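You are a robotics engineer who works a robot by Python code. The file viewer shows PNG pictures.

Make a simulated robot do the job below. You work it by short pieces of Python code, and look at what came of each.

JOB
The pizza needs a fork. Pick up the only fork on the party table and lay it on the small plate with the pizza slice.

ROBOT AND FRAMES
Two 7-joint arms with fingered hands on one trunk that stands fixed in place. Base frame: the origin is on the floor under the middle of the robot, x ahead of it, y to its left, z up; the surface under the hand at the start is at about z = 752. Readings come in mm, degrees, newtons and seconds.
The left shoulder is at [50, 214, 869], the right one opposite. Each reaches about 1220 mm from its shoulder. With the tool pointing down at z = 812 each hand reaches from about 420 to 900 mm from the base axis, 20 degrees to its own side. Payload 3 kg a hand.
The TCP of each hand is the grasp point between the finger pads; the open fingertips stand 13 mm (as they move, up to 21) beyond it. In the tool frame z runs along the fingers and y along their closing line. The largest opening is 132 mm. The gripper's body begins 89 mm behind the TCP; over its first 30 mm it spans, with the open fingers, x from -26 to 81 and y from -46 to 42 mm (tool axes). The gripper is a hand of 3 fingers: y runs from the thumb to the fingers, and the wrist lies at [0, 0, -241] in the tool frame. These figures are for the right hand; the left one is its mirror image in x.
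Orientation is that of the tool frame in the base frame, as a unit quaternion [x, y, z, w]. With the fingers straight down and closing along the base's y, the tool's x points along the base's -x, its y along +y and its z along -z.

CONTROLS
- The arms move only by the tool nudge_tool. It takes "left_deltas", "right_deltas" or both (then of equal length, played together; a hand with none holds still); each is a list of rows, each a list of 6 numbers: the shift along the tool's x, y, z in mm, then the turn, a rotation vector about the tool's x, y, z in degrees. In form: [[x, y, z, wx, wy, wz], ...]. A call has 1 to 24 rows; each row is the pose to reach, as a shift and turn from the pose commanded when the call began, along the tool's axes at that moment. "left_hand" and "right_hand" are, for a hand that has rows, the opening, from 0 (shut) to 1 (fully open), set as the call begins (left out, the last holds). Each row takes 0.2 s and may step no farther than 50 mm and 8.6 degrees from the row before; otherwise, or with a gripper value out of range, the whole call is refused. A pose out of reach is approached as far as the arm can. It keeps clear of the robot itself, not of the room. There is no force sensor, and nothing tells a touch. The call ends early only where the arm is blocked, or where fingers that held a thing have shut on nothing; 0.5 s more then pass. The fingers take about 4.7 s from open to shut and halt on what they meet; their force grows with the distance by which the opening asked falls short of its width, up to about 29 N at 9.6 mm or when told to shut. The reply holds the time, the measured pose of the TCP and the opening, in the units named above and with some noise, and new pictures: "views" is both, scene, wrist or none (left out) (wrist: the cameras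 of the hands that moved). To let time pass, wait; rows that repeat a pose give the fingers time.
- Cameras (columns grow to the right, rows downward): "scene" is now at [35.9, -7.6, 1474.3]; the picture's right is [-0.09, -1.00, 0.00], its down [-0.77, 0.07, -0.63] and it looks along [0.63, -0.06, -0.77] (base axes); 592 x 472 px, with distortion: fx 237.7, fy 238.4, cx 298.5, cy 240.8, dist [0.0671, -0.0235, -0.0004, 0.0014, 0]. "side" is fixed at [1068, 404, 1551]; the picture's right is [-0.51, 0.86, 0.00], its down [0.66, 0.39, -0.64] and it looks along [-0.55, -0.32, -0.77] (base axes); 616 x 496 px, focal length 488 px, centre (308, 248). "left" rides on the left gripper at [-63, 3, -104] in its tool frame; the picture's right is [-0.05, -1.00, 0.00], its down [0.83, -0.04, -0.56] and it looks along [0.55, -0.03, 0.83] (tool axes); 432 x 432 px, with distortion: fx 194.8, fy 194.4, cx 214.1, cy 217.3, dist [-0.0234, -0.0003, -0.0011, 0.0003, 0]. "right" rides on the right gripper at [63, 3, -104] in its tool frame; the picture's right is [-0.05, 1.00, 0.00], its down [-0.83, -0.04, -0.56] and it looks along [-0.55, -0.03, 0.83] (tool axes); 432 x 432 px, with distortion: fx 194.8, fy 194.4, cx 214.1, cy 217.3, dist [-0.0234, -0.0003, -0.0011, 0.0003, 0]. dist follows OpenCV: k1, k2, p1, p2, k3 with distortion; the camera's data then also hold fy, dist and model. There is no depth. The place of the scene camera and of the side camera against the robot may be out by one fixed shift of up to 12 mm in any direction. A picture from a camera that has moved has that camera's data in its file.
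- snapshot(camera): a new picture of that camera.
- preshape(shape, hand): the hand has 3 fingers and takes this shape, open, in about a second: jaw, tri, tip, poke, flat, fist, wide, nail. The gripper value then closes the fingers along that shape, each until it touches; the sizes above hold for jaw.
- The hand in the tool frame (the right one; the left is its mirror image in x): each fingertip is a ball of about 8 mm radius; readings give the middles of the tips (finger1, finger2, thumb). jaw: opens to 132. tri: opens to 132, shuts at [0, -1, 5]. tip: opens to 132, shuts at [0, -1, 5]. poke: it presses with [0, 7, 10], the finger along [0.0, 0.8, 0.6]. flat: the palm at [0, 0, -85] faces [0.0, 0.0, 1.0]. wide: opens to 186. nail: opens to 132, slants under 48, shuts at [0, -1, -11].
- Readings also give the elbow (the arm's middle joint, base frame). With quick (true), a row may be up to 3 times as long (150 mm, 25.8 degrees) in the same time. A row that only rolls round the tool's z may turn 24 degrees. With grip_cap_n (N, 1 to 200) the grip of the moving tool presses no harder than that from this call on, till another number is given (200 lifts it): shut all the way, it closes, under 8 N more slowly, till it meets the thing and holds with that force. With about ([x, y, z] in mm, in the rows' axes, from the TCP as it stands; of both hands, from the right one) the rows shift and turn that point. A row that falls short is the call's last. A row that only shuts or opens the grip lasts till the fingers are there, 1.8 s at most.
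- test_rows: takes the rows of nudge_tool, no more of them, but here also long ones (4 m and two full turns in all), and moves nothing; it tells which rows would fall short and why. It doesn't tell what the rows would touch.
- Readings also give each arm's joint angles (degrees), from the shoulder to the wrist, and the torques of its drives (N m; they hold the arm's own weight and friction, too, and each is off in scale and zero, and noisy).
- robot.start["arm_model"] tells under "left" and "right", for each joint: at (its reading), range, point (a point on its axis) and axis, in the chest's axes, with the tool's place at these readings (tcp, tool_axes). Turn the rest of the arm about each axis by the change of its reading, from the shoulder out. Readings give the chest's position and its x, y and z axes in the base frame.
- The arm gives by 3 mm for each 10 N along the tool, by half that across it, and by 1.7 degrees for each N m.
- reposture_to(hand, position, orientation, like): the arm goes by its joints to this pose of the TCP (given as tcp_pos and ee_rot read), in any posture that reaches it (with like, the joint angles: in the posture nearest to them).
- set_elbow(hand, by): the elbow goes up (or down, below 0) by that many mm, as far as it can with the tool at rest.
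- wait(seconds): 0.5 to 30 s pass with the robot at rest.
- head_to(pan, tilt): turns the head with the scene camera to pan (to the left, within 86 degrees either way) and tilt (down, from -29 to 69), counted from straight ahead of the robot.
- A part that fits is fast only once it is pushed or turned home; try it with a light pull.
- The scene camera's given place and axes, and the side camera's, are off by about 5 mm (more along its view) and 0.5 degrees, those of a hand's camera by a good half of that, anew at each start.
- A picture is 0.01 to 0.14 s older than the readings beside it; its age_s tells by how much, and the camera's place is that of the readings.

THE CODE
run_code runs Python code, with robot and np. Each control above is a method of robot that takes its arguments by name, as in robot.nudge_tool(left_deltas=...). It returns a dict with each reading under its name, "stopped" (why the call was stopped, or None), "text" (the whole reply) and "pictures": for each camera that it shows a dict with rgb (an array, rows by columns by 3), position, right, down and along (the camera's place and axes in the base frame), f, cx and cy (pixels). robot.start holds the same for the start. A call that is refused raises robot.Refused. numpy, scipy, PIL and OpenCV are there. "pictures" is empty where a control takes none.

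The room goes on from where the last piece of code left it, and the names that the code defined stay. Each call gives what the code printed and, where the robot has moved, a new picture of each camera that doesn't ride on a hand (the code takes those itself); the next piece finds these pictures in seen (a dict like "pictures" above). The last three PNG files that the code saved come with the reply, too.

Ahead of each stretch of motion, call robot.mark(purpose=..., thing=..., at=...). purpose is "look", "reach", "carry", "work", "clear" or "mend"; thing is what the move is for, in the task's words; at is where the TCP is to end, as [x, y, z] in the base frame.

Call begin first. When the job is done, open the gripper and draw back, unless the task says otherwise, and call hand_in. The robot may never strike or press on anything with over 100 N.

Request:
begin()

```text
The code runs in /workdir/runs/start0.
clock: 0.0
left_tcp_pos: [526.8, 347.3, 1048.5]
left_ee_rot: [-0.099, 0.995, 0.0, 0.001]
left_finger_gap: 131.8
left_shape: jaw
left_fingertips: [[-11.2, 73.7, 5.1], [11.6, 73.5, 4.9], [-0.1, -74.8, 4.1]]
left_joint angles: [19.0, 5.0, -3.0, 21.8, 6.0, 26.0, 82.7]
left_joint torques: [0.32, -13.32, 0.78, -4.36, 0.13, 0.03, 0.08]
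left_elbow: [308.7, 274.1, 1436.0]
right_tcp_pos: [605.7, -174.3, 1077.5]
right_ee_rot: [-0.1, 0.995, -0.001, 0.0]
right_finger_gap: 131.8
right_shape: jaw
right_fingertips: [[11.2, 73.8, 5.5], [-11.7, 74.5, 4.6], [-0.2, -75.0, 4.0]]
right_joint angles: [-21.0, 7.6, 11.6, 15.9, -21.4, 30.5, -90.5]
right_joint torques: [-0.1, -13.16, -5.97, -3.3, 0.1, 0.17, 0.23]
right_elbow: [366.8, -220.4, 1419.8]
chest position: [0.1, 0.4, 954.0]
chest axes: [[1.0, 0.0, 0.0], [0.0, 1.0, 0.0], [0.0, 0.0, 1.0]]
head pan, tilt: [-5.1, 50.6]
at 0 s; pictures: scene, side
```

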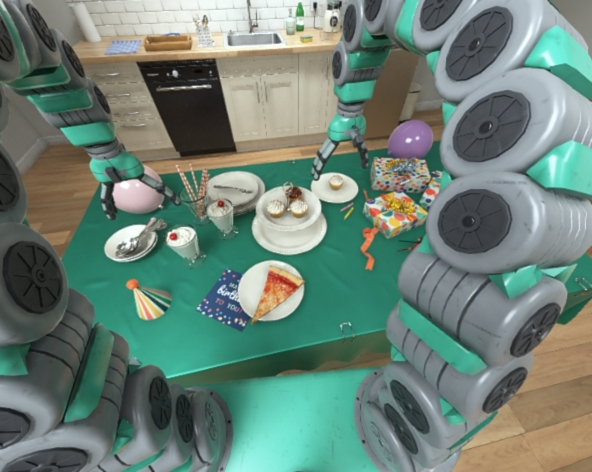

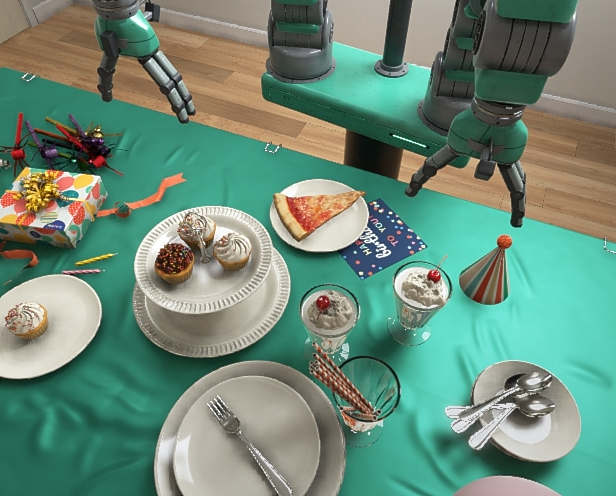

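```python
from PIL import Image
import cv2, json
print(robot.start.keys())
for k,p in robot.start['pictures'].items():
    print(k,{a:b for a,b in p.items() if a!='rgb'})
print(robot.start['arm_model'])
def crop(p,x0,y0,x1,y1,s,name):
    im=Image.fromarray(p['rgb']).crop((x0,y0,x1,y1)).resize(((x1-x0)*s,(y1-y0)*s),Image.BICUBIC); im.save(name)
P0=robot.start['pictures']
crop(P0['side'],140,340,410,496,4,'a.png')
crop(P0['scene'],160,150,340,340,5,'b.png')
r=robot.snapshot(camera='left')
PL0=r['pictures']['left']
print({a:b for a,b in PL0.items() if a!='rgb'})
crop(PL0,0,0,432,432,2,'c.png')
```

```text
dict_keys(['stopped', 'text', 'clock', 'left_tcp_pos', 'left_ee_rot', 'left_finger_gap', 'left_shape', 'left_fingertips', 'left_joint angles', 'left_joint torques', 'left_elbow', 'right_tcp_pos', 'right_ee_rot', 'right_finger_gap', 'right_shape', 'right_fingertips', 'right_joint angles', 'right_joint torques', 'right_elbow', 'chest position', 'chest axes', 'head pan, tilt', 'pictures', 'arm_model'])
scene {'position': array([  35.9,   -7.6, 1474.3]), 'right': array([-0.089, -0.996,  0.   ]), 'down': array([-0.7701,  0.0688, -0.6342]), 'along': array([ 0.6317, -0.0564, -0.7732]), 'f': 237.7, 'cx': 298.5, 'cy': 240.8, 'fy': 238.4, 'dist': array([ 0.0671, -0.0235, -0.0004,  0.0014,  0.    ]), 'model': 'radial', 'age_s': 0.026}
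right {'position': array([ 543.8, -184.6, 1182.5]), 'right': array([-1.490e-01,  9.889e-01, -8.000e-04]), 'down': array([0.822 , 0.1243, 0.5559]), 'along': array([ 0.5498,  0.0822, -0.8312]), 'f': 194.8, 'cx': 214.1, 'cy': 217.3, 'fy': 194.4, 'dist': array([-0.0234, -0.0003, -0.0011,  0.0003,  0.    ]), 'model': 'radial', 'age_s': 0.054}
left {'position': array([ 587.9,  361.1, 1153.1]), 'right': array([ 2.477e-01, -9.688e-01, -8.000e-04]), 'down': array([-0.8054, -0.2063,  0.5558]), 'along': array([-0.5386, -0.137 , -0.8314]), 'f': 194.8, 'cx': 214.1, 'cy': 217.3, 'fy': 194.4, 'dist': array([-0.0234, -0.0003, -0.0011,  0.0003,  0.    ]), 'model': 'radial', 'age_s': 0.046}
side {'position': array([1068.,  404., 1551.]), 'right': array([-0.5095,  0.8605,  0.    ]), 'down': array([ 0.6628,  0.3924, -0.6378]), 'along': array([-0.5488, -0.3249, -0.7702]), 'f': 488.0, 'cx': 308.0, 'cy': 248.0, 'age_s': 0.049}
{'left': {'at': [19.03, 5.0, -3.04, 21.78, 6.0, 25.96, 82.71], 'range': [[-141.0, 141.0], [-24.0, 37.0], [-36.0, 36.0], [-17.0, 37.0], [-164.0, 164.0], [-39.0, 39.0], [-172.0, 172.0]], 'point': [[50.0, 213.7, -85.0], [68.7, 220.2, 150.1], [107.0, 229.2, 296.3], [307.8, 272.3, 481.2], [378.0, 296.1, 465.3], [526.5, 346.4, 336.7], [526.5, 346.4, 276.7]], 'axis': [[0.0, 0.0, 1.0], [-0.9779, 2.8361, 0.0], [-1.8264, -0.6298, 0.5172], [-1.193, 3.796, 0.4092], [-0.926, -0.3137, 0.2099], [-0.9624, 2.8414, 0.0002], [-0.0001, -0.0001, 1.0]], 'slides': [False, False, False, False, False, False, False], 'tcp': [526.5, 346.4, 95.4], 'tool_axes': [[-0.9802, -0.198, -0.0001], [-0.198, 0.9802, 0.0001], [0.0001, 0.0001, -1.0]]}, 'right': {'at': [-21.05, 7.64, 11.65, 15.93, -21.35, 30.48, -90.51], 'range': [[-141.0, 141.0], [-24.0, 37.0], [-36.0, 36.0], [-17.0, 37.0], [-164.0, 164.0], [-39.0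, 39.0], [-172.0, 172.0]], 'point': [[50.0, -213.8, -85.0], [78.0, -203.0, 148.2], [138.0, -196.3, 286.3], [364.0, -221.1, 464.0], [438.4, -206.7, 466.0], [605.4, -174.3, 365.7], [605.5, -174.3, 305.7]], 'axis': [[0.0, 0.0, -1.0], [-1.0775, 2.7998, 0.0], [1.7192, 0.6616, -0.7788], [-0.7448, 3.6501, 1.4567], [0.9814, 0.19, 0.0257], [-0.5702, 2.9453, 0.0007], [0.0005, 0.0003, -1.0]], 'slides': [False, False, False, False, False, False, False], 'tcp': [605.6, -174.3, 124.3], 'tool_axes': [[-0.9801, -0.1987, -0.0005], [-0.1987, 0.9801, 0.0002], [0.0005, 0.0003, -1.0]]}}
{'position': array([ 587.9,  361.1, 1153.1]), 'right': array([ 2.477e-01, -9.688e-01, -8.000e-04]), 'down': array([-0.8054, -0.2063,  0.5558]), 'along': array([-0.5386, -0.137 , -0.8314]), 'f': 194.8, 'cx': 214.1, 'cy': 217.3, 'fy': 194.4, 'dist': array([-0.0234, -0.0003, -0.0011,  0.0003,  0.    ]), 'model': 'radial', 'age_s': 0.046}
at 0 s; pictures: a.png, b.png, c.png
```

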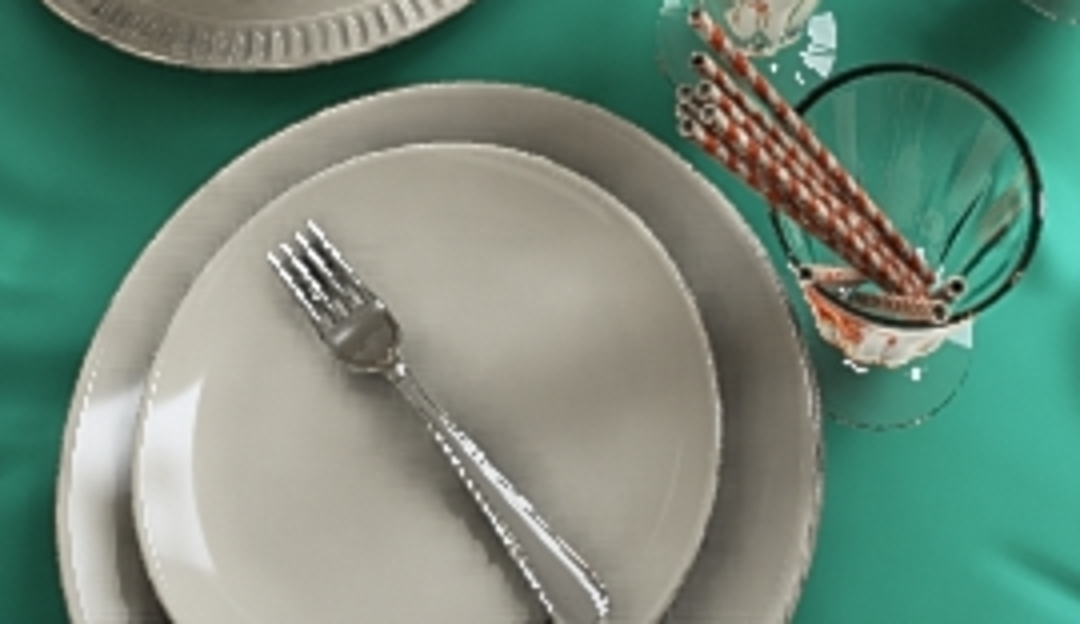

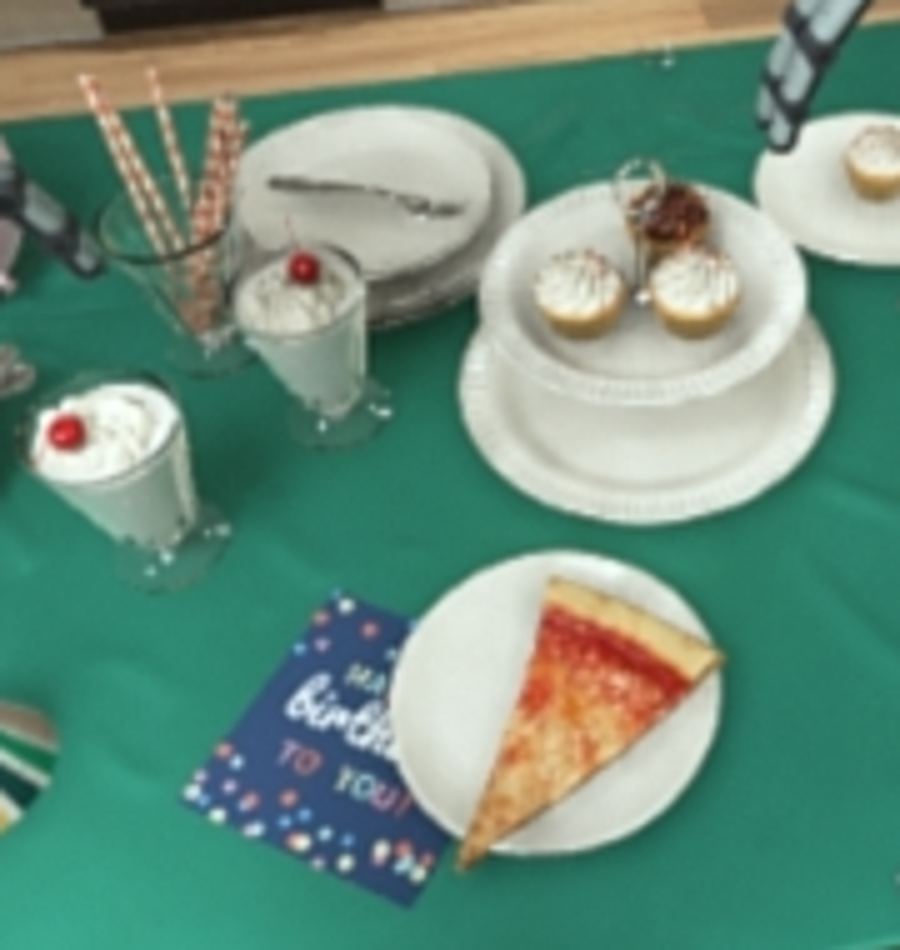

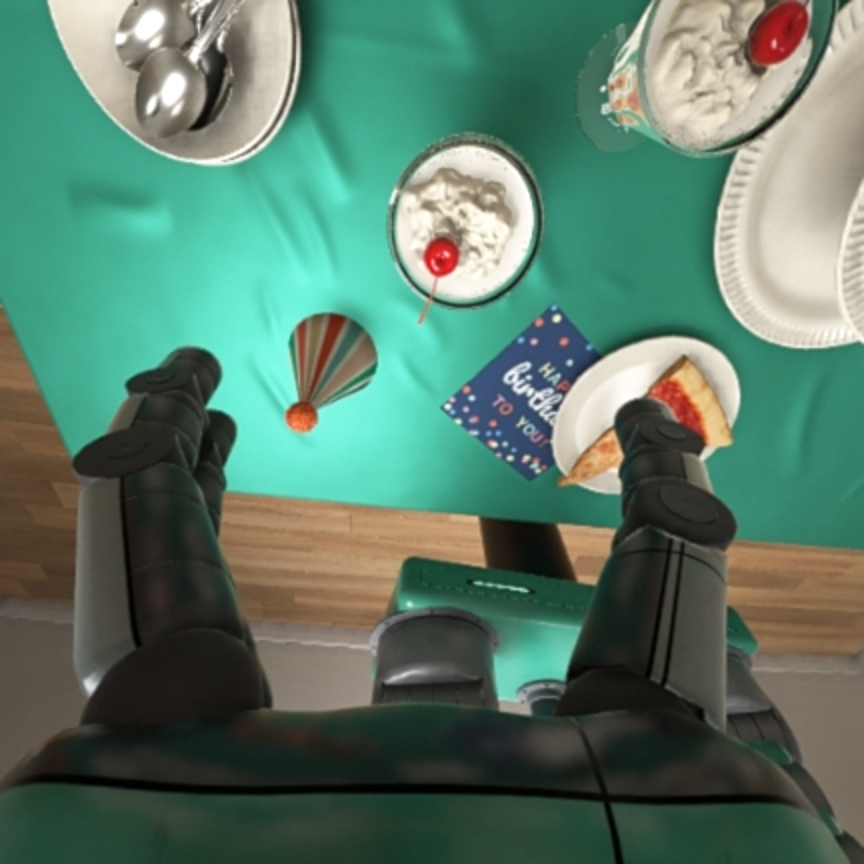

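```python
from scipy.spatial.transform import Rotation as Rot
def Kd(p):
    K=np.array([[p['f'],0,p['cx']],[0,p.get('fy',p['f']),p['cy']],[0,0,1.]])
    d=np.array(p.get('dist',np.zeros(5)),float)
    return K,d
def Rc(p): return np.array([p['right'],p['down'],p['along']],float)
def ray(p,u,v):
    K,d=Kd(p)
    xy=cv2.undistortPoints(np.array([[[u,v]]],float),K,d)[0,0]
    r=Rc(p).T@np.array([xy[0],xy[1],1.]); return np.array(p['position'],float),r/np.linalg.norm(r)
def atz(p,u,v,z):
    o,r=ray(p,u,v); return o+r*(z-o[2])/r[2]
def proj(p,X):
    K,d=Kd(p); X=np.atleast_2d(np.array(X,float))
    c=(X-np.array(p['position']))@Rc(p).T
    return cv2.projectPoints(c,np.zeros(3),np.zeros(3),K,d)[0][:,0]
def tri(*obs):
    A=np.zeros((3,3));b=np.zeros(3);rs=[]
    for p,u,v in obs:
        o,r=ray(p,u,v);M=np.eye(3)-np.outer(r,r);A+=M;b+=M@o;rs.append((o,M))
    X=np.linalg.solve(A,b)
    return X.round(1),[round(float(np.linalg.norm(M@(X-o))),1) for o,M in rs]
np.set_printoptions(suppress=True,precision=2)
S=P0['scene'];D=P0['side'];PR0=P0['right']
def cs(x,y): return (S,160+x/5-.5,150+y/5-.5)
def cd(x,y): return (D,140+x/4-.5,340+y/4-.5)
print('tine tips',tri(cs(465,210),cd(290,240)))
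print('neck',tri(cs(392,196),cd(392,368)))
print('pizza tip',tri(cs(462,868),(D,366,192),(PL0,560/2,484/2)))
print('pizza crust l',tri(cs(553,578),(D,298,241),(PL0,685/2,356/2)))
print('pizza crust r',tri(cs(724,657),(D,274,194),(PL0,733/2,444/2)))
print('napkin corner',tri(cs(182,800),(D,427,245),(PL0,442/2,407/2)))
print('napkin corner',tri(cs(337,590),(D,361,279),(PL0,555/2,303/2)))
print('cherry1',tri(cs(67,432),(D,433.5,275.5),(PL0,441/2,257/2)))
print('cherry2',tri(cs(304,268),(D,323,302),(PL0,778/2,33/2)))
crop(PR0,0,0,432,432,2,'a.png')
crop(D,250,160,440,300,5,'b.png')
crop(S,195,160,275,220,12,'c.png')
```

```text
tine tips (array([880. , 117.9, 803.1]), [1.5, 1.5])
neck (array([900.9, 182.2, 805.4]), [0.9, 0.9])
pizza tip (array([307.1, 108.6, 772.8]), [2.9, 4.0, 5.5])
pizza crust l (array([505.9,  51.9, 769.4]), [3.9, 5.0, 7.9])
pizza crust r (array([425.3, -60.9, 782.6]), [3.6, 4.7, 7.1])
napkin corner (array([372.9, 285.3, 760.2]), [2.8, 3.6, 5.1])
napkin corner (array([518.8, 206.1, 758.3]), [3.2, 3.9, 6.7])
cherry1 (array([553.1, 340.1, 905.3]), [3.2, 1.4, 4.5])
cherry2 (array([690.6, 211.1, 904.3]), [4.5, 3.1, 6.7])
at 0 s; pictures: a.png, b.png, c.png
```

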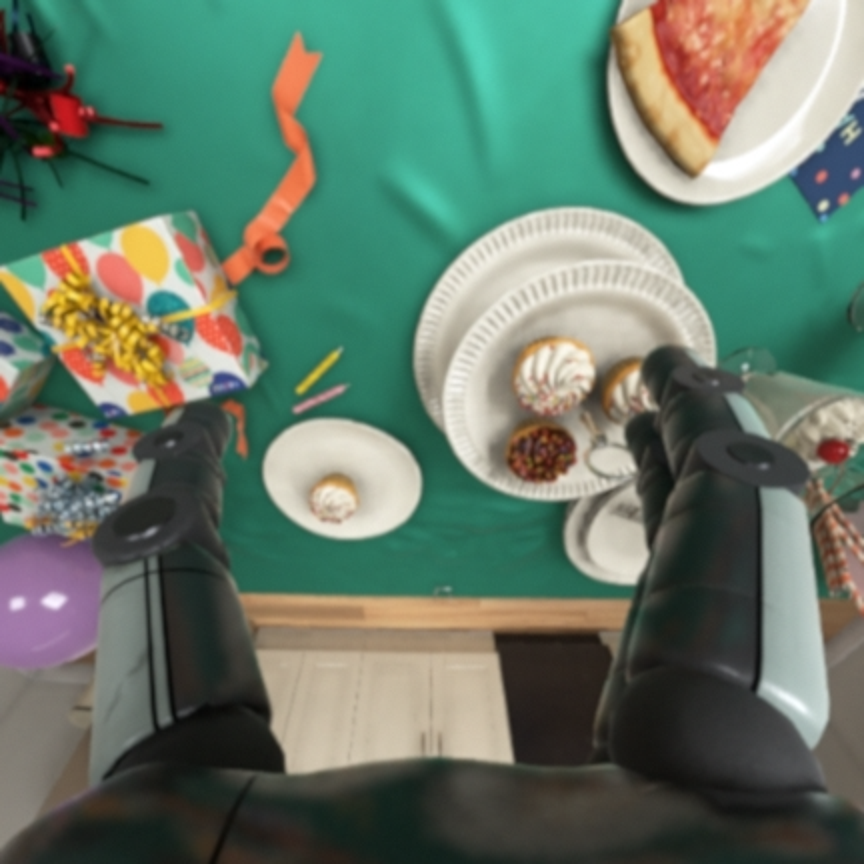

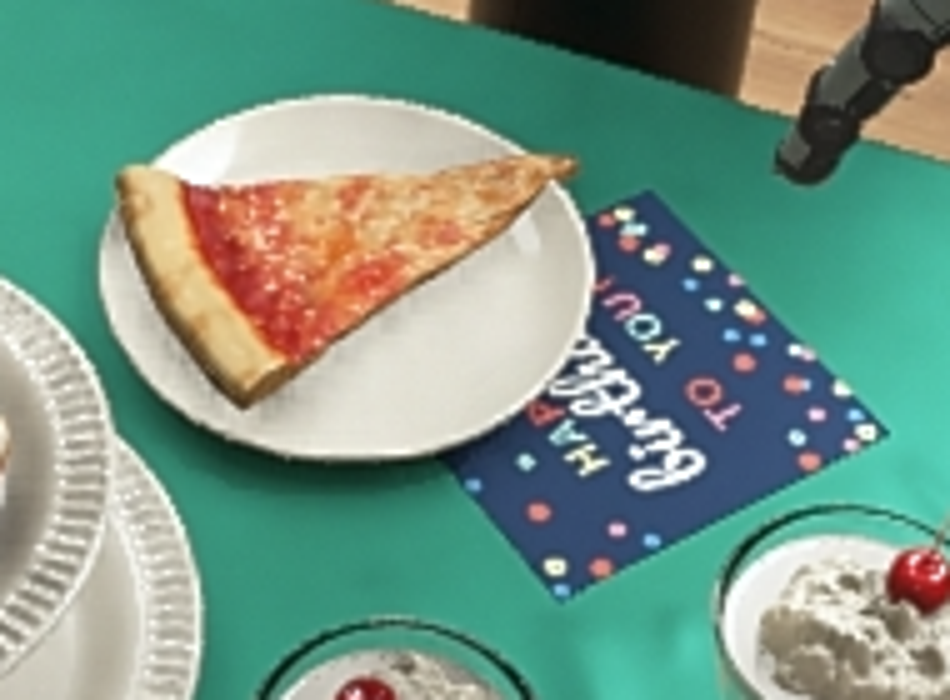

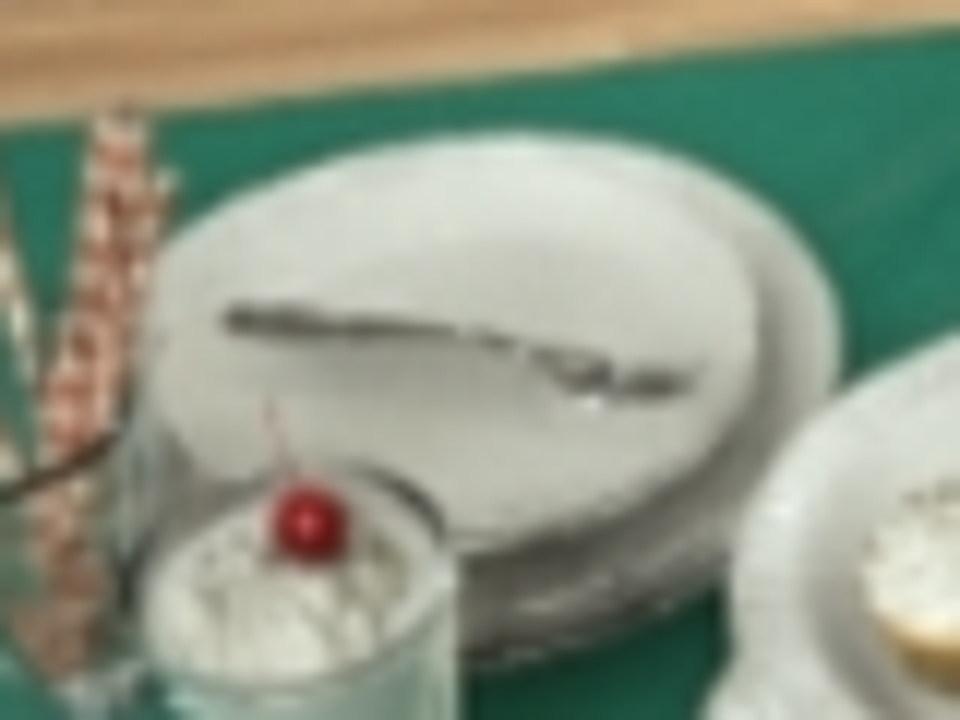

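```python
def ortho(p,z,x0,x1,y0,y1,s=3,grid=50,name=None):
    xs=np.arange(x1,x0,-1/s); ys=np.arange(y1,y0,-1/s)
    X,Y=np.meshgrid(xs,ys,indexing='ij')
    uv=proj(p,np.c_[X.ravel(),Y.ravel(),np.full(X.size,z)]).reshape(*X.shape,2).astype(np.float32)
    im=cv2.remap(np.ascontiguousarray(p['rgb']),uv[...,0],uv[...,1],cv2.INTER_CUBIC)
    ov=im.copy()
    for x in range(int(np.ceil(x0/grid))*grid,x1+1,grid):
        r=int((x1-x)*s); cv2.line(ov,(0,r),(im.shape[1],r),(0,0,255),1); cv2.putText(ov,str(x),(2,r-2),0,.45,(255,255,0),1);cv2.putText(im,str(x),(2,r-2),0,.45,(255,255,0),1)
    for y in range(int(np.ceil(y0/grid))*grid,y1+1,grid):
        c=int((y1-y)*s); cv2.line(ov,(c,0),(c,im.shape[0]),(0,0,255),1); cv2.putText(ov,str(y),(c+2,12),0,.45,(255,255,0),1);cv2.putText(im,str(y),(c+2,12),0,.45,(255,255,0),1)
    im=cv2.addWeighted(im,.6,ov,.4,0)
    if name: Image.fromarray(im).save(name)
    return im
a=np.hstack([ortho(p,772,280,560,-90,200,s=2) for p in (S,D)])
b=np.hstack([ortho(p,772,280,560,-90,200,s=2) for p in (PL0,PR0)])
Image.fromarray(np.vstack([a,b])).save('a.png')
Image.fromarray(np.hstack([ortho(p,805,740,1080,20,360,s=2) for p in (S,D)])).save('b.png')
print('straws bundle',tri(cs(228,105),cd(695,100)))
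print('straw a',tri(cs(153,70),cd(805,272)))
print('straw b',tri(cs(88,78),cd(948,300)))
print('stand ring',tri(cs(640,162),(D,192,212)))
def pose(r,h='left'): return np.array(r[h+'_tcp_pos']),Rot.from_quat(r[h+'_ee_rot'])
def Rdown(yang,lean=0,ldir=0):
    a=np.radians(yang); y=np.array([np.cos(a),np.sin(a),0]); z=np.array([0,0,-1.]); x=np.cross(y,z)
    R=Rot.from_matrix(np.c_[x,y,z])
    d=np.array([np.cos(np.radians(ldir)),np.sin(np.radians(ldir)),0])
    return Rot.from_rotvec(np.cross(z,d)*np.radians(lean))*R
def rel(p0,R0,p,R): return list(map(float,np.r_[R0.inv().apply(np.array(p)-p0),(R0.inv()*R).as_rotvec(degrees=True)]))
p0,R0=pose(robot.start)
for ya in (162,-18):
  for lean in (0,5,10):
    rows=[rel(p0,R0,[750,260,1048],Rdown((101+ya)/2,lean)),rel(p0,R0,[905,205,1000],Rdown(ya,lean)),rel(p0,R0,[910,205,900],Rdown(ya,lean)),rel(p0,R0,[910,205,810],Rdown(ya,lean))]
    print(ya,lean,robot.test_rows(left_deltas=rows)['text'])
```

```text
straws bundle (array([814. , 262.5, 959.9]), [0.8, 0.8])
straw a (array([849.8, 320.4, 967.3]), [0.8, 0.8])
straw b (array([836.8, 362. , 970.8]), [0.8, 0.8])
stand ring (array([694.1, -31.3, 983.7]), [2.3, 2.3])
162 0 left hand would fall short: row 2, 3, 4 (row 2: joint 6 at its end (1 is at the shoulder); short by 138.0 mm and 25.0 degrees; no clear posture reaches the last pose from here; it does with the tool turned by [-5.0, -14.0, 0.0] degrees about the base axes)
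left fingertips at the last pose, as now bent (base frame): [[843.0, 239.0, 805.0], [835.0, 216.0, 805.0], [981.0, 181.0, 806.0]]
162 5 left hand would fall short: row 2, 3, 4 (row 2: joint 6 at its end (1 is at the shoulder); short by 94.0 mm and 16.0 degrees; no clear posture reaches the last pose from here; it does with the tool turned by [-5.0, -14.0, 0.0] degrees about the base axes)
left fingertips at the last pose, as now bent (base frame): [[843.0, 239.0, 799.0], [836.0, 216.0, 799.0], [981.0, 181.0, 812.0]]
162 10 left hand would fall short: row 2, 3, 4 (row 2: joint 6 at its end (1 is at the shoulder); short by 55.0 mm and 10.0 degrees; no clear posture reaches the last pose from here; it does with the tool turned by [-5.0, -14.0, -1.0] degrees about the base axes)
left fingertips at the last pose, as now bent (base frame): [[845.0, 239.0, 794.0], [837.0, 216.0, 792.0], [980.0, 181.0, 818.0]]
-18 0 left hand would fall short: row 2, 3, 4 (row 2: joint 6 at its end (1 is at the shoulder); short by 139.0 mm and 49.0 degrees; no clear posture reaches the last pose from here; it does with the tool turned by [7.0, -13.0, 0.0] degrees about the base axes)
left fingertips at the last pose, as now bent (base frame): [[976.0, 170.0, 805.0], [983.0, 193.0, 805.0], [838.0, 228.0, 806.0]]
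-18 5 left hand would fall short: row 2, 3, 4 (row 2: joint 6 at its end (1 is at the shoulder); short by 94.0 mm and 33.0 degrees; no clear posture reaches the last pose from here; it does with the tool turned by [7.0, -13.0, 1.0] degrees about the base axes)
left fingertips at the last pose, as now bent (base frame): [[976.0, 170.0, 811.0], [984.0, 193.0, 811.0], [839.0, 228.0, 800.0]]
-18 10 left hand would fall short: row 2, 3, 4 (row 2: joint 6 at its end (1 is at the shoulder); short by 57.0 mm and 19.0 degrees; another posture of the arm reaches the last pose)
left fingertips at the last pose, as now bent (base frame): [[976.0, 170.0, 817.0], [983.0, 193.0, 818.0], [840.0, 228.0, 794.0]]
at 0 s; pictures: scene, side, a.png, b.png
```

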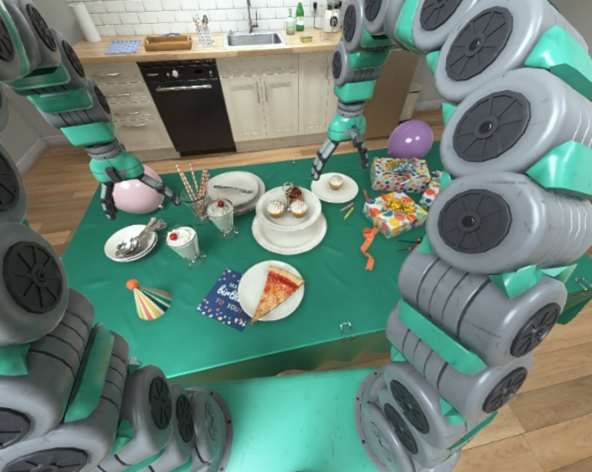

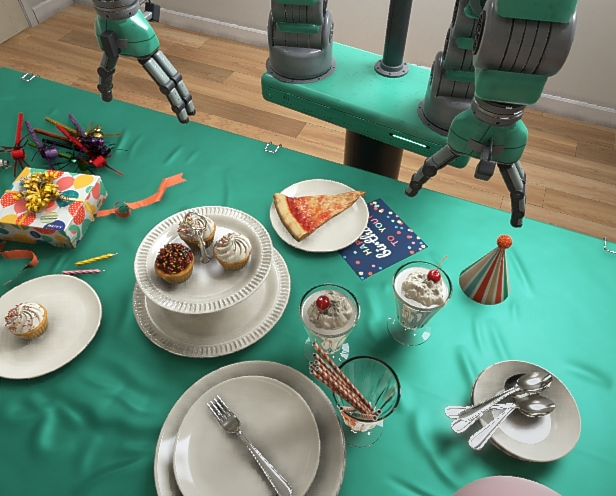

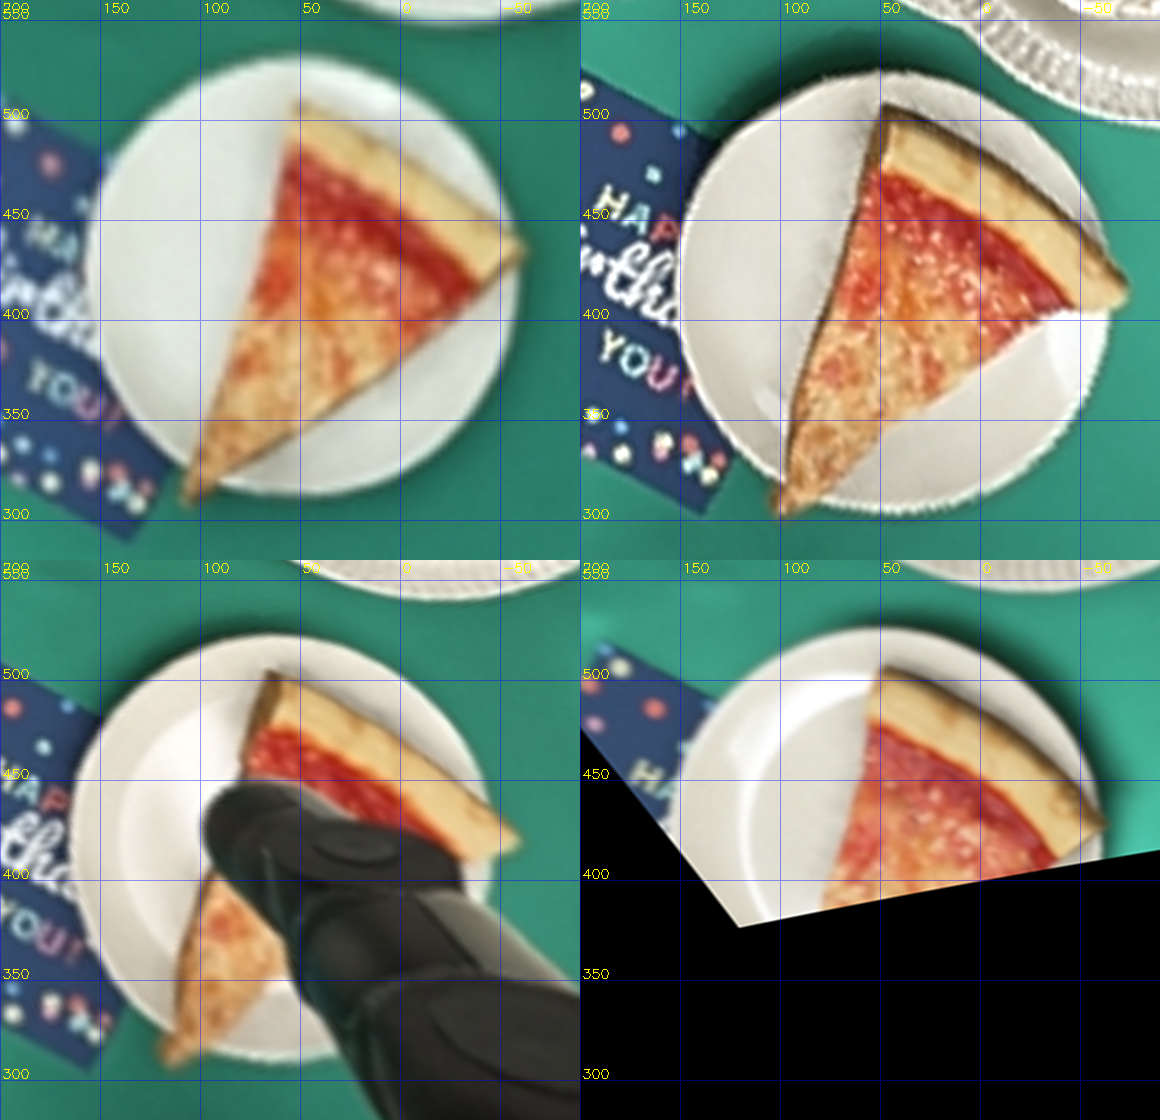

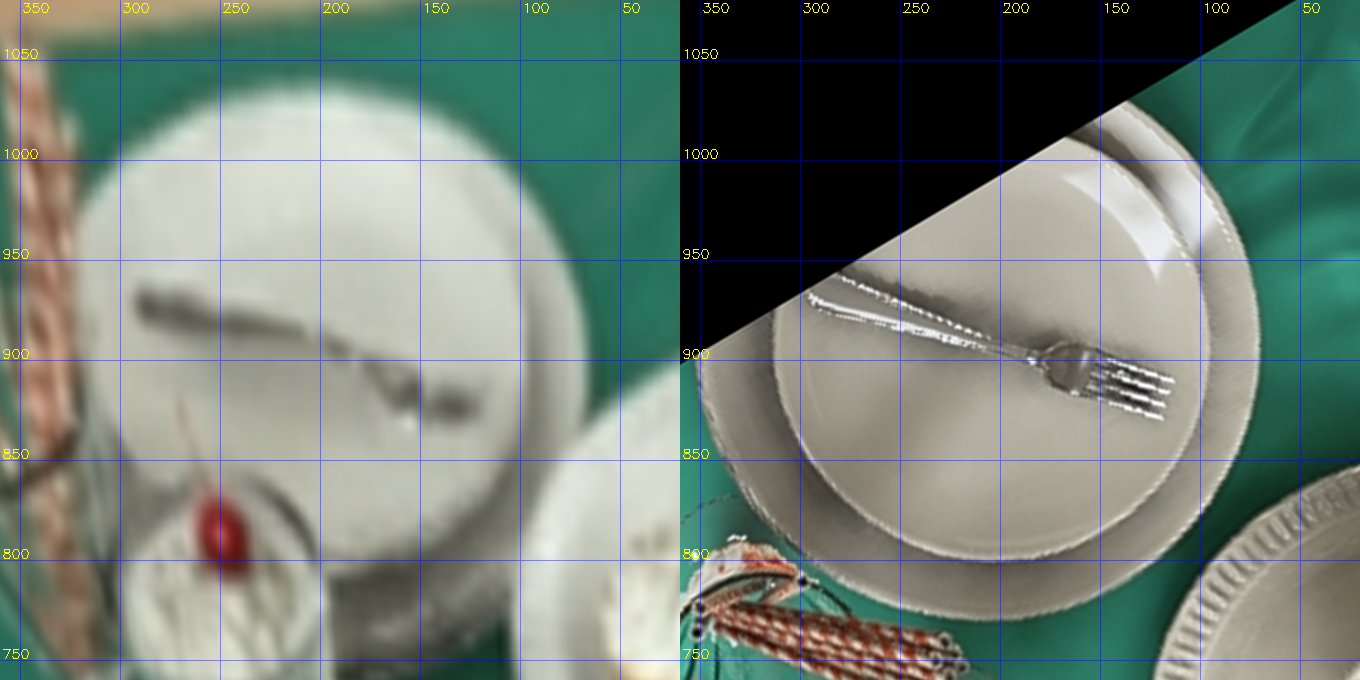

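```python
import time
t=time.time()
r=robot.test_rows(left_deltas=[rel(p0,R0,[750,260,1048],Rdown(130,10))])
print({k:v for k,v in r.items() if k!='pictures'}, time.time()-t)
for z in (810,850,900,950,1000):
  for lean in (8,10,12,14,16,18,20,24):
    rows=[rel(p0,R0,[750,240,1048],Rdown(135,15)),rel(p0,R0,[890,205,1000],Rdown(162,24)),rel(p0,R0,[910,205,z],Rdown(162,24)),rel(p0,R0,[910,205,z],Rdown(162,lean))]
    tx=robot.test_rows(left_deltas=rows)['text']
    print(z,lean,tx.split('\n')[0][:230])
    if 'short' not in tx: break
```

```text
{'stopped': None, 'text': 'every row is in reach\nleft fingertips at the last pose, as now bent (base frame): [[713.0, 324.0, 1037.0], [695.0, 308.0, 1034.0], [798.0, 202.0, 1053.0]]', 'every row is in reach': '', 'left fingertips at the last pose, as now bent (base frame)': [[713.0, 324.0, 1037.0], [695.0, 308.0, 1034.0], [798.0, 202.0, 1053.0]]} 0.07004022598266602
810 8 every row is in reach
850 8 left hand would fall short: row 4 (row 4: the arm can't take that pose from this posture; short by 0.0 mm and 4.0 degrees; no clear posture reaches the last pose from here; it does with the tool turned by [-5.0, -14.0, -1.0] degre
850 10 every row is in reach
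900 8 left hand would fall short: row 4 (row 4: the arm can't take that pose from this posture; short by 0.0 mm and 5.0 degrees; no clear posture reaches the last pose from here; it does with the tool turned by [-5.0, -14.0, -1.0] degre
900 10 left hand would fall short: row 4 (row 4: the arm can't take that pose from this posture; short by 0.0 mm and 4.0 degrees; no clear posture reaches the last pose from here; it does with the tool turned by [-5.0, -14.0, -1.0] degre
900 12 every row is in reach
950 8 left hand would fall short: row 4 (row 4: the arm can't take that pose from this posture; short by 0.0 mm and 8.0 degrees; no clear posture reaches the last pose from here; it does with the tool turned by [-5.0, -14.0, -1.0] degre
950 10 left hand would fall short: row 4 (row 4: the arm can't take that pose from this posture; short by 0.0 mm and 6.0 degrees; no clear posture reaches the last pose from here; it does with the tool turned by [-5.0, -14.0, -1.0] degre
950 12 left hand would fall short: row 4 (row 4: the arm can't take that pose from this posture; short by 0.0 mm and 4.0 degrees; no clear posture reaches the last pose from here; it does with the tool turned by [-5.0, -14.0, -1.0] degre
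950 14 every row is in reach
1000 8 left hand would fall short: row 4 (row 4: the arm can't take that pose from this posture; short by 0.0 mm and 11.0 degrees; no clear posture reaches the last pose from here; it does with the tool turned by [-5.0, -14.0, -1.0] degr
1000 10 left hand would fall short: row 4 (row 4: the arm can't take that pose from this posture; short by 2.0 mm and 9.0 degrees; no clear posture reaches the last pose from here; it does with the tool turned by [-5.0, -14.0, -1.0] degre
1000 12 left hand would fall short: row 4 (row 4: the arm can't take that pose from this posture; short by 0.0 mm and 7.0 degrees; no clear posture reaches the last pose from here; it does with the tool turned by [-5.0, -14.0, -1.0] degre
1000 14 left hand would fall short: row 4 (row 4: the arm can't take that pose from this posture; short by 0.0 mm and 5.0 degrees; no clear posture reaches the last pose from here; it does with the tool turned by [-4.0, -14.0, -1.0] degre
1000 16 left hand would fall short: row 4 (row 4: the arm can't take that pose from this posture; short by 0.0 mm and 3.0 degrees; no clear posture reaches the last pose from here; it does with the tool turned by [-4.0, -14.0, -1.0] degre
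1000 18 every row is in reach
at 0 s; pictures: scene, side
```

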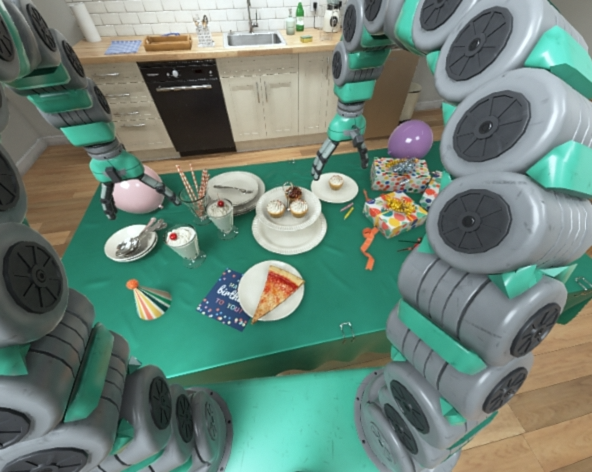

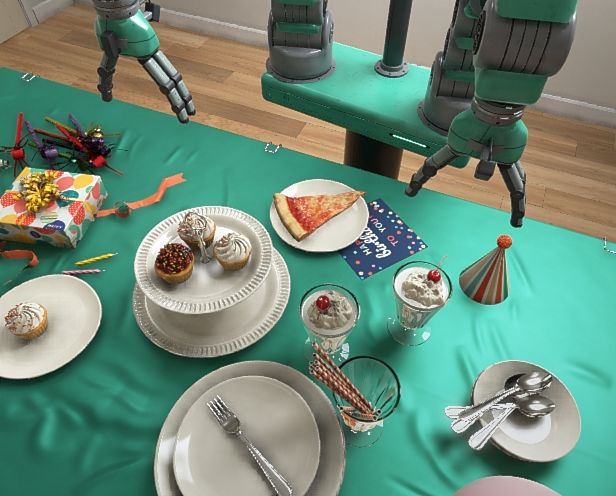

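```python
from scipy.optimize import least_squares, minimize
AM=robot.start['arm_model']
seq=[(0,'z',1),(1,'y',1),(1,'y',1),(1,'y',1),(2,'x',-1),(2,'x',-1),(3,'y',1),(3,'y',1),(3,'y',1),(3,'y',1),(4,'z',-1),(5,'y',1),(5,'y',1),(5,'y',1),(6,'z',-1)]
last=[0,3,5,9,10,13,14]
def rm(ax,a):
    c,s=np.cos(np.radians(a)),np.sin(np.radians(a))
    return np.array({'x':[[1,0,0],[0,c,-s],[0,s,c]],'y':[[c,0,s],[0,1,0],[-s,0,c]],'z':[[c,-s,0],[s,c,0],[0,0,1]]}[ax])
def chain(q,L):
    p=np.array([50,213.7,-85.]);R=np.eye(3);pts=[]
    for (j,ax,s),l in zip(seq,L):
        pts.append(p);R=R@rm(ax,s*q[j]);p=p+R[:,2]*l
    pts.append(p);return np.array(pts),R
def res(L):
    o=[]
    for h,m in (('left',1),('right',-1)):
        pts,R=chain(AM[h]['at'],L)
        T=np.array(AM[h]['point']+[AM[h]['tcp']])*[1,m,1]
        o.append((pts[last+[15]]-T).ravel())
    return np.r_[np.concatenate(o),.02*np.diff(L[:-1])]
f=least_squares(res,np.r_[np.full(14,70.),181]);LL=f.x;print(LL,np.abs(f.fun).max())
pts,R=chain(AM['left']['at'],LL); Roff=R.T@np.array(AM['left']['tool_axes']).T; print(Roff)
CH=np.array([0,0,954.])
def fk(q):
    pts,R=chain(q,LL);return pts+CH,R@Roff
rng=np.array(AM['left']['range'])
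def ik(p,R,q0):
    def r(q):
        pts,Rm=fk(q);return np.r_[pts[-1]-p,3*Rot.from_matrix(R.as_matrix().T@Rm).as_rotvec(degrees=True),.01*(q-q0),.05*q[2]]
    f=least_squares(r,np.clip(q0,rng[:,0]+.01,rng[:,1]-.01),bounds=(rng[:,0],rng[:,1]));return f.x,np.linalg.norm(f.fun[:6])
q0=np.array(AM['left']['at'])
for z in (805,850,900,950,1000):
  for lean in range(6,30):
    q,e=ik(np.array([910,205,z]),Rdown(162,lean),np.array([0,25,0,5,0,25,150.]))
    if e<.3: print(z,lean,q,e);break
q,e=ik(np.array([910,205,805]),Rdown(162,12),np.array([0,25,0,5,0,25,150.]));print(q,e);print(fk(q)[0])
q,e=ik(np.array([430,110,775]),Rdown(74,0),q0);print(q,e)
q,e=ik(np.array([430,110,775]),Rdown(74,11,-88),q0);print(q,e)
```

```text
[ 83.62  78.71  74.19  75.52  75.96  75.93  75.73  75.65  75.76  75.8
  66.48  74.19  76.53  60.01 181.35] 0.33032253426209834
[[-0. -1.  0.]
 [ 1. -0. -0.]
 [ 0. -0.  1.]]
805 11 [ -0.91  29.12   0.2   -2.03  -0.09  29.93 162.51] 0.0014336329318486592
850 12 [ -0.91  28.28   0.2   -2.58  -0.12  31.17 162.5 ] 0.0017970038183898135
900 14 [ -0.93  26.85   0.2   -2.27  -0.17  31.52 162.5 ] 0.0015762982840440858
950 16 [ -0.92  26.76   0.18  -4.27  -0.2   33.59 162.49] 0.005095801155104423
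1000 19 [ -0.9   25.89   0.15  -4.83  -0.24  34.22 162.5 ] 0.011471776967439241
[ -0.92  27.97   0.2   -0.02  -0.13  28.06 162.52] 0.0007777557700379439
[[  50.    213.7   869.  ]
 [  50.    213.7   952.62]
 [  86.91  213.11 1022.14]
 [ 148.37  212.12 1063.69]
 [ 223.45  210.91 1071.7 ]
 [ 298.98  209.97 1079.75]
 [ 374.48  209.29 1087.8 ]
 [ 449.78  208.62 1095.86]
 [ 524.99  207.95 1103.94]
 [ 600.31  207.27 1112.05]
 [ 675.67  206.6  1120.19]
 [ 741.76  206.   1127.33]
 [ 810.6   205.44 1099.67]
 [ 859.85  205.09 1041.09]
 [ 872.32  205.07  982.39]
 [ 910.    205.    805.  ]]
[-15.14   8.02  -0.91  34.35   5.21   6.21  84.95] 0.0014948417633933975
[-6.82  7.89  4.55 35.15 10.39  4.91 67.05] 0.002724812005299991
at 0 s; pictures: none, as the robot has not moved
```

```python
from scipy.interpolate import CubicSpline, PchipInterpolator
tops=[atz(*cd(*uv),962) for uv in [(683,93),(710,92),(685,128),(708,118),(700,62),(697,15),(805,272),(940,313),(955,288)]]
print(np.array(tops))
gb=atz(*cd(885,345),755);print('glass base',gb,'rim',atz(*cd(905,195),895),atz(*cd(772,200),895))
obst=[]
for t in tops:
    b=np.r_[gb[:2],790]
    obst+= [b+(t-b)*s for s in np.linspace(0,1,15)]
for c,rad,z in [(gb[:2],48,897),((680,220),48,900),((570,325),48,900),((694,-31),115,885),((694,-31),20,990),((690,211),15,945),((553,340),25,945)]:
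    obst+=[np.array([c[0]+rad*np.cos(a),c[1]+rad*np.sin(a),z]) for a in np.linspace(0,6.28,24)]
obst=np.array(obst)
def boxd(P,lo,hi): return np.linalg.norm(np.maximum(0,np.maximum(np.array(lo)-P,P-np.array(hi))),axis=1).min()
def clear(p,R,q):
    P=R.inv().apply(obst-p)
    d1=boxd(P,[-28,-65,-90],[28,65,21]); d2=boxd(P,[-85,-50,-150],[35,50,-85])
    pts=fk(q)[0]; d3=1e9
    for i in range(3,15):
        a,b=pts[i],pts[i+1] if i<14 else pts[14]+(pts[15]-pts[14])*.2
        s=np.clip((obst-a)@(b-a)/((b-a)@(b-a)),0,1); d3=min(d3,np.linalg.norm(obst-a-s[:,None]*(b-a),axis=1).min()-(70 if i<10 else 50))
    return round(d1),round(d2),round(d3)
def bez(P,n=400):
    P=np.array(P,float);t=np.linspace(0,1,n)[:,None];from math import comb
    m=len(P)-1;return sum(comb(m,i)*t**i*(1-t)**(m-i)*P[i] for i in range(m+1))
def ease(n,a=.25):
    t=(np.arange(n)+.5)/n; v=np.minimum(1,np.minimum(t,1-t)/a); return np.cumsum(v)/v.sum()
def along(C,s):
    L=np.r_[0,np.cumsum(np.linalg.norm(np.diff(C,axis=0),axis=1))];return np.array([np.interp(s*L[-1],L,C[:,k]) for k in range(3)]).T
def check(pc,Rc_,poses,q,show=True):
    pp,Rp=pc,Rc_
    for p,R in poses:
        q,e=ik(p,R,q)
        if show: print(p.round(1),round(np.linalg.norm(p-pp),1),round(np.degrees((Rp.inv()*R).magnitude()),1),q.round(0),round(e,1),clear(p,R,q))
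        pp,Rp=p,R
    rows=[rel(pc,Rc_,p,R) for p,R in poses]
    print(robot.test_rows(left_deltas=rows)['text']);return rows
n=21
s=ease(n,.2)
C=bez([p0,[700,235,1048],[850,150,1030],[885,195,900]])
ps=along(C,s)
sy=np.r_[ease(n-2,.15),1,1]
ya=101.4+(-18-101.4)*sy
le=np.interp(s,[0,.15,.75,1],[0,1,14.5,14.5])
poses=[(p,Rdown(y,l,6)) for p,y,l in zip(ps,ya,le)]
rows=check(p0,R0,poses,q0)
```

```text
[[814.97 257.63 962.  ]
 [810.15 265.07 962.  ]
 [825.26 264.44 962.  ]
 [818.44 269.1  962.  ]
 [802.47 256.82 962.  ]
 [787.92 247.21 962.  ]
 [847.51 320.41 962.  ]
 [837.83 361.76 962.  ]
 [828.49 362.36 962.  ]]
glass base [780.21 333.37 755.  ] rim [780.   328.12 895.  ] [805.5  288.67 895.  ]
[ 529.5  345.5 1048.5] 3.3 1.3 [16.  5. -1. 22.  1. 26. 84.] 0.0 (82, 188, 199)
[ 537.8  340.2 1048.4] 9.8 3.9 [15.  5. -0. 21.  0. 26. 82.] 0.0 (82, 188, 199)
[ 551.5  331.4 1048.3] 16.3 6.5 [13.  6.  0. 21. -0. 26. 77.] 0.0 (82, 188, 199)
[ 570.8  319.1 1047.9] 22.9 7.4 [11.  7.  0. 20. -0. 26. 71.] 0.0 (82, 187, 198)
[ 594.   304.5 1047.2] 27.4 7.4 [ 9.  8.  0. 19. -0. 27. 65.] 0.0 (81, 186, 199)
[ 617.3  290.1 1046. ] 27.4 7.5 [ 8.  8.  0. 18. -0. 27. 60.] 0.0 (84, 185, 201)
[ 640.7  275.9 1044.3] 27.4 7.5 [ 6.  9.  0. 17. -0. 26. 54.] 0.0 (84, 185, 205)
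[ 664.2  262.  1042. ] 27.4 7.5 [ 4. 10.  0. 16. -0. 26. 48.] 0.0 (76, 177, 196)
[ 687.8  248.5 1038.8] 27.4 7.5 [ 3. 11.  0. 15. -0. 26. 43.] 0.0 (70, 174, 189)
[ 711.6  235.4 1034.7] 27.4 7.5 [ 2. 12. -0. 14. -1. 26. 37.] 0.0 (62, 168, 183)
[ 735.4  223.  1029.3] 27.4 7.5 [ 0. 13. -0. 13. -1. 26. 30.] 0.0 (52, 159, 175)
[ 759.3  211.4 1022.3] 27.4 7.5 [-1. 14. -0. 12. -1. 26. 24.] 0.0 (44, 150, 164)
[ 783.   201.  1013.2] 27.4 7.5 [-2. 15. -0. 11. -2. 26. 18.] 0.0 (35, 138, 152)
[ 806.2  192.3 1001.6] 27.4 7.5 [-2. 16. -0. 10. -2. 26. 11.] 0.0 (33, 123, 140)
[828.3 186.  986.7] 27.4 7.4 [-3. 18. -0.  9. -2. 26.  4.] 0.0 (33, 104, 128)
[848.3 182.9 968.3] 27.4 7.4 [-3. 19. -0.  7. -2. 27. -3.] 0.0 (29, 83, 114)
[864.9 183.7 946.5] 27.4 6.5 [ -3.  21.  -0.   6.  -2.  27. -10.] 0.0 (26, 63, 98)
[875.6 187.2 926.7] 22.8 3.9 [ -3.  22.  -0.   5.  -2.  27. -14.] 0.0 (26, 46, 81)
[881.4 191.1 911.9] 16.3 1.3 [ -2.  22.  -0.   5.  -2.  27. -15.] 0.0 (21, 33, 68)
[884.2 194.  903. ] 9.8 0.0 [ -2.  23.   0.   5.  -2.  26. -16.] 0.0 (19, 26, 61)
[885. 195. 900.] 3.3 0.0 [ -2.  23.   0.   5.  -2.  26. -16.] 0.0 (18, 24, 58)
every row is in reach
left fingertips at the last pose, as now bent (base frame): [[951.0, 160.0, 911.0], [958.0, 183.0, 913.0], [816.0, 218.0, 879.0]]
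at 0 s; pictures: scene, side
```

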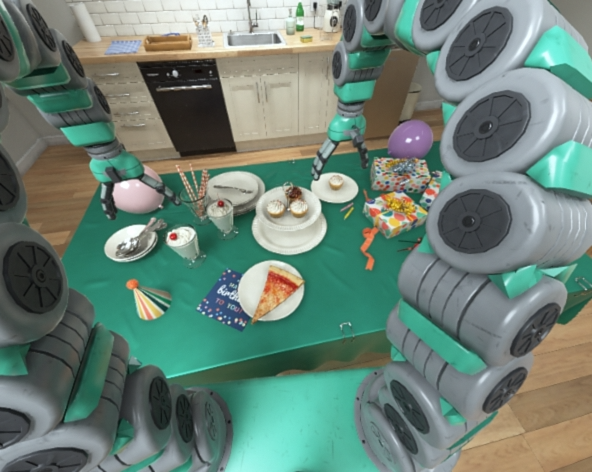

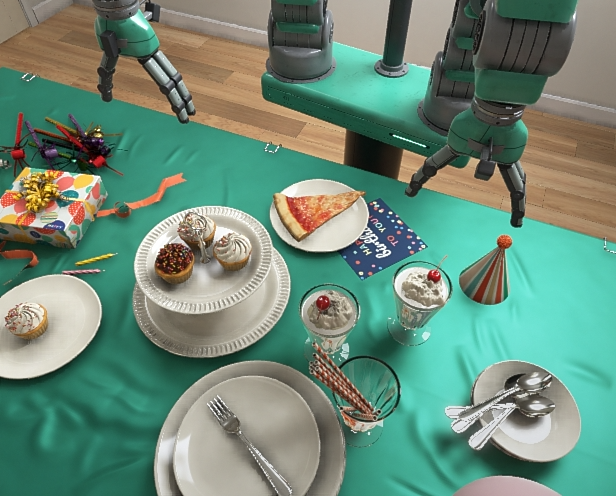

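```python
C=bez([p0,[700,225,1050],[865,120,1040],[893,178,895]])
ps=along(C,s)
poses=[(p,Rdown(y,l,6)) for p,y,l in zip(ps,ya,le)]
rows=check(p0,R0,poses,q0)
for ld,l in ((0,12),(8,12),(15,12.5),(25,13.5)):
    q,e=ik(np.array([912,211,792]),Rdown(-18,l,ld),np.array([0,25,0,5,0,25,-17.]));print(ld,l,q,e,clear(np.array([912,211,792]),Rdown(-18,l,ld),q))
```

```text
[ 529.6  345.3 1048.5] 3.4 1.3 [16.  5. -1. 22.  1. 26. 84.] 0.0 (83, 189, 199)
[ 538.1  339.4 1048.6] 10.3 3.9 [15.  5. -0. 21.  0. 26. 82.] 0.0 (83, 189, 199)
[ 552.2  329.5 1048.6] 17.2 6.5 [13.  6.  0. 21. -0. 26. 77.] 0.0 (82, 188, 199)
[ 572.   315.7 1048.5] 24.1 7.4 [11.  7.  0. 20. -0. 27. 71.] 0.0 (82, 188, 199)
[ 595.9  299.3 1048.2] 29.0 7.4 [ 9.  8.  0. 19. -0. 27. 66.] 0.0 (82, 187, 200)
[ 619.8  283.1 1047.4] 29.0 7.5 [ 7.  8.  0. 18. -0. 27. 61.] 0.0 (87, 187, 204)
[ 643.9  267.1 1046.2] 29.0 7.5 [ 5.  9.  0. 17. -0. 27. 55.] 0.0 (84, 185, 204)
[ 668.2  251.4 1044.3] 29.0 7.5 [ 3. 10.  0. 16. -0. 27. 49.] 0.0 (78, 179, 197)
[ 692.6  236.1 1041.6] 29.0 7.5 [ 2. 11. -0. 15. -1. 27. 44.] 0.0 (72, 176, 191)
[ 717.2  221.3 1037.8] 29.0 7.5 [ 0. 12. -0. 14. -1. 27. 38.] 0.0 (64, 171, 186)
[ 741.9  207.1 1032.8] 28.9 7.5 [-1. 13. -0. 13. -1. 27. 32.] 0.0 (55, 162, 179)
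[ 766.7  193.8 1025.9] 28.9 7.5 [-2. 14. -0. 11. -2. 27. 26.] 0.0 (47, 153, 169)
[ 791.5  181.9 1016.8] 28.9 7.5 [-3. 16. -0. 10. -2. 27. 19.] 0.0 (46, 143, 160)
[ 815.8  171.8 1004.7] 28.9 7.5 [-4. 17. -0.  9. -2. 27. 13.] 0.0 (53, 130, 150)
[838.8 164.7 988.8] 28.9 7.4 [-5. 19. -0.  7. -3. 27.  6.] 0.0 (55, 111, 139)
[859.3 161.6 968.7] 28.9 7.4 [-5. 20. -0.  5. -3. 28. -2.] 0.0 (51, 92, 126)
[875.5 163.3 944.8] 28.9 6.5 [-4. 22. -0.  4. -3. 28. -8.] 0.0 (49, 74, 109)
[885.2 168.2 923.3] 24.1 3.9 [ -4.  23.  -0.   3.  -3.  28. -13.] 0.0 (45, 58, 92)
[890.1 173.2 907.6] 17.2 1.3 [ -4.  23.  -0.   3.  -2.  28. -14.] 0.0 (40, 46, 79)
[892.4 176.8 898.2] 10.3 0.0 [ -3.  24.   0.   3.  -2.  27. -14.] 0.0 (37, 41, 71)
[893. 178. 895.] 3.4 0.0 [ -3.  24.   0.   3.  -2.  27. -15.] 0.0 (35, 40, 69)
every row is in reach
left fingertips at the last pose, as now bent (base frame): [[959.0, 143.0, 906.0], [966.0, 166.0, 908.0], [824.0, 201.0, 874.0]]
0 12 [ -0.17  28.44  -0.03  -0.21  -0.06  27.85 -17.77] 0.0006458131029653428 (54, 31, 23)
8 12 [ -0.84  28.57  -0.05  -0.44  -1.88  28.07 -17.05] 0.0007116116570252591 (55, 32, 27)
15 12.5 [ -1.47  28.42  -0.08  -0.16  -3.58  27.8  -16.33] 0.000646203880358975 (56, 33, 31)
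25 13.5 [ -2.46  28.37  -0.12  -0.01  -6.28  27.66 -15.18] 0.0006415708414317842 (58, 36, 36)
at 0 s; pictures: scene, side
```

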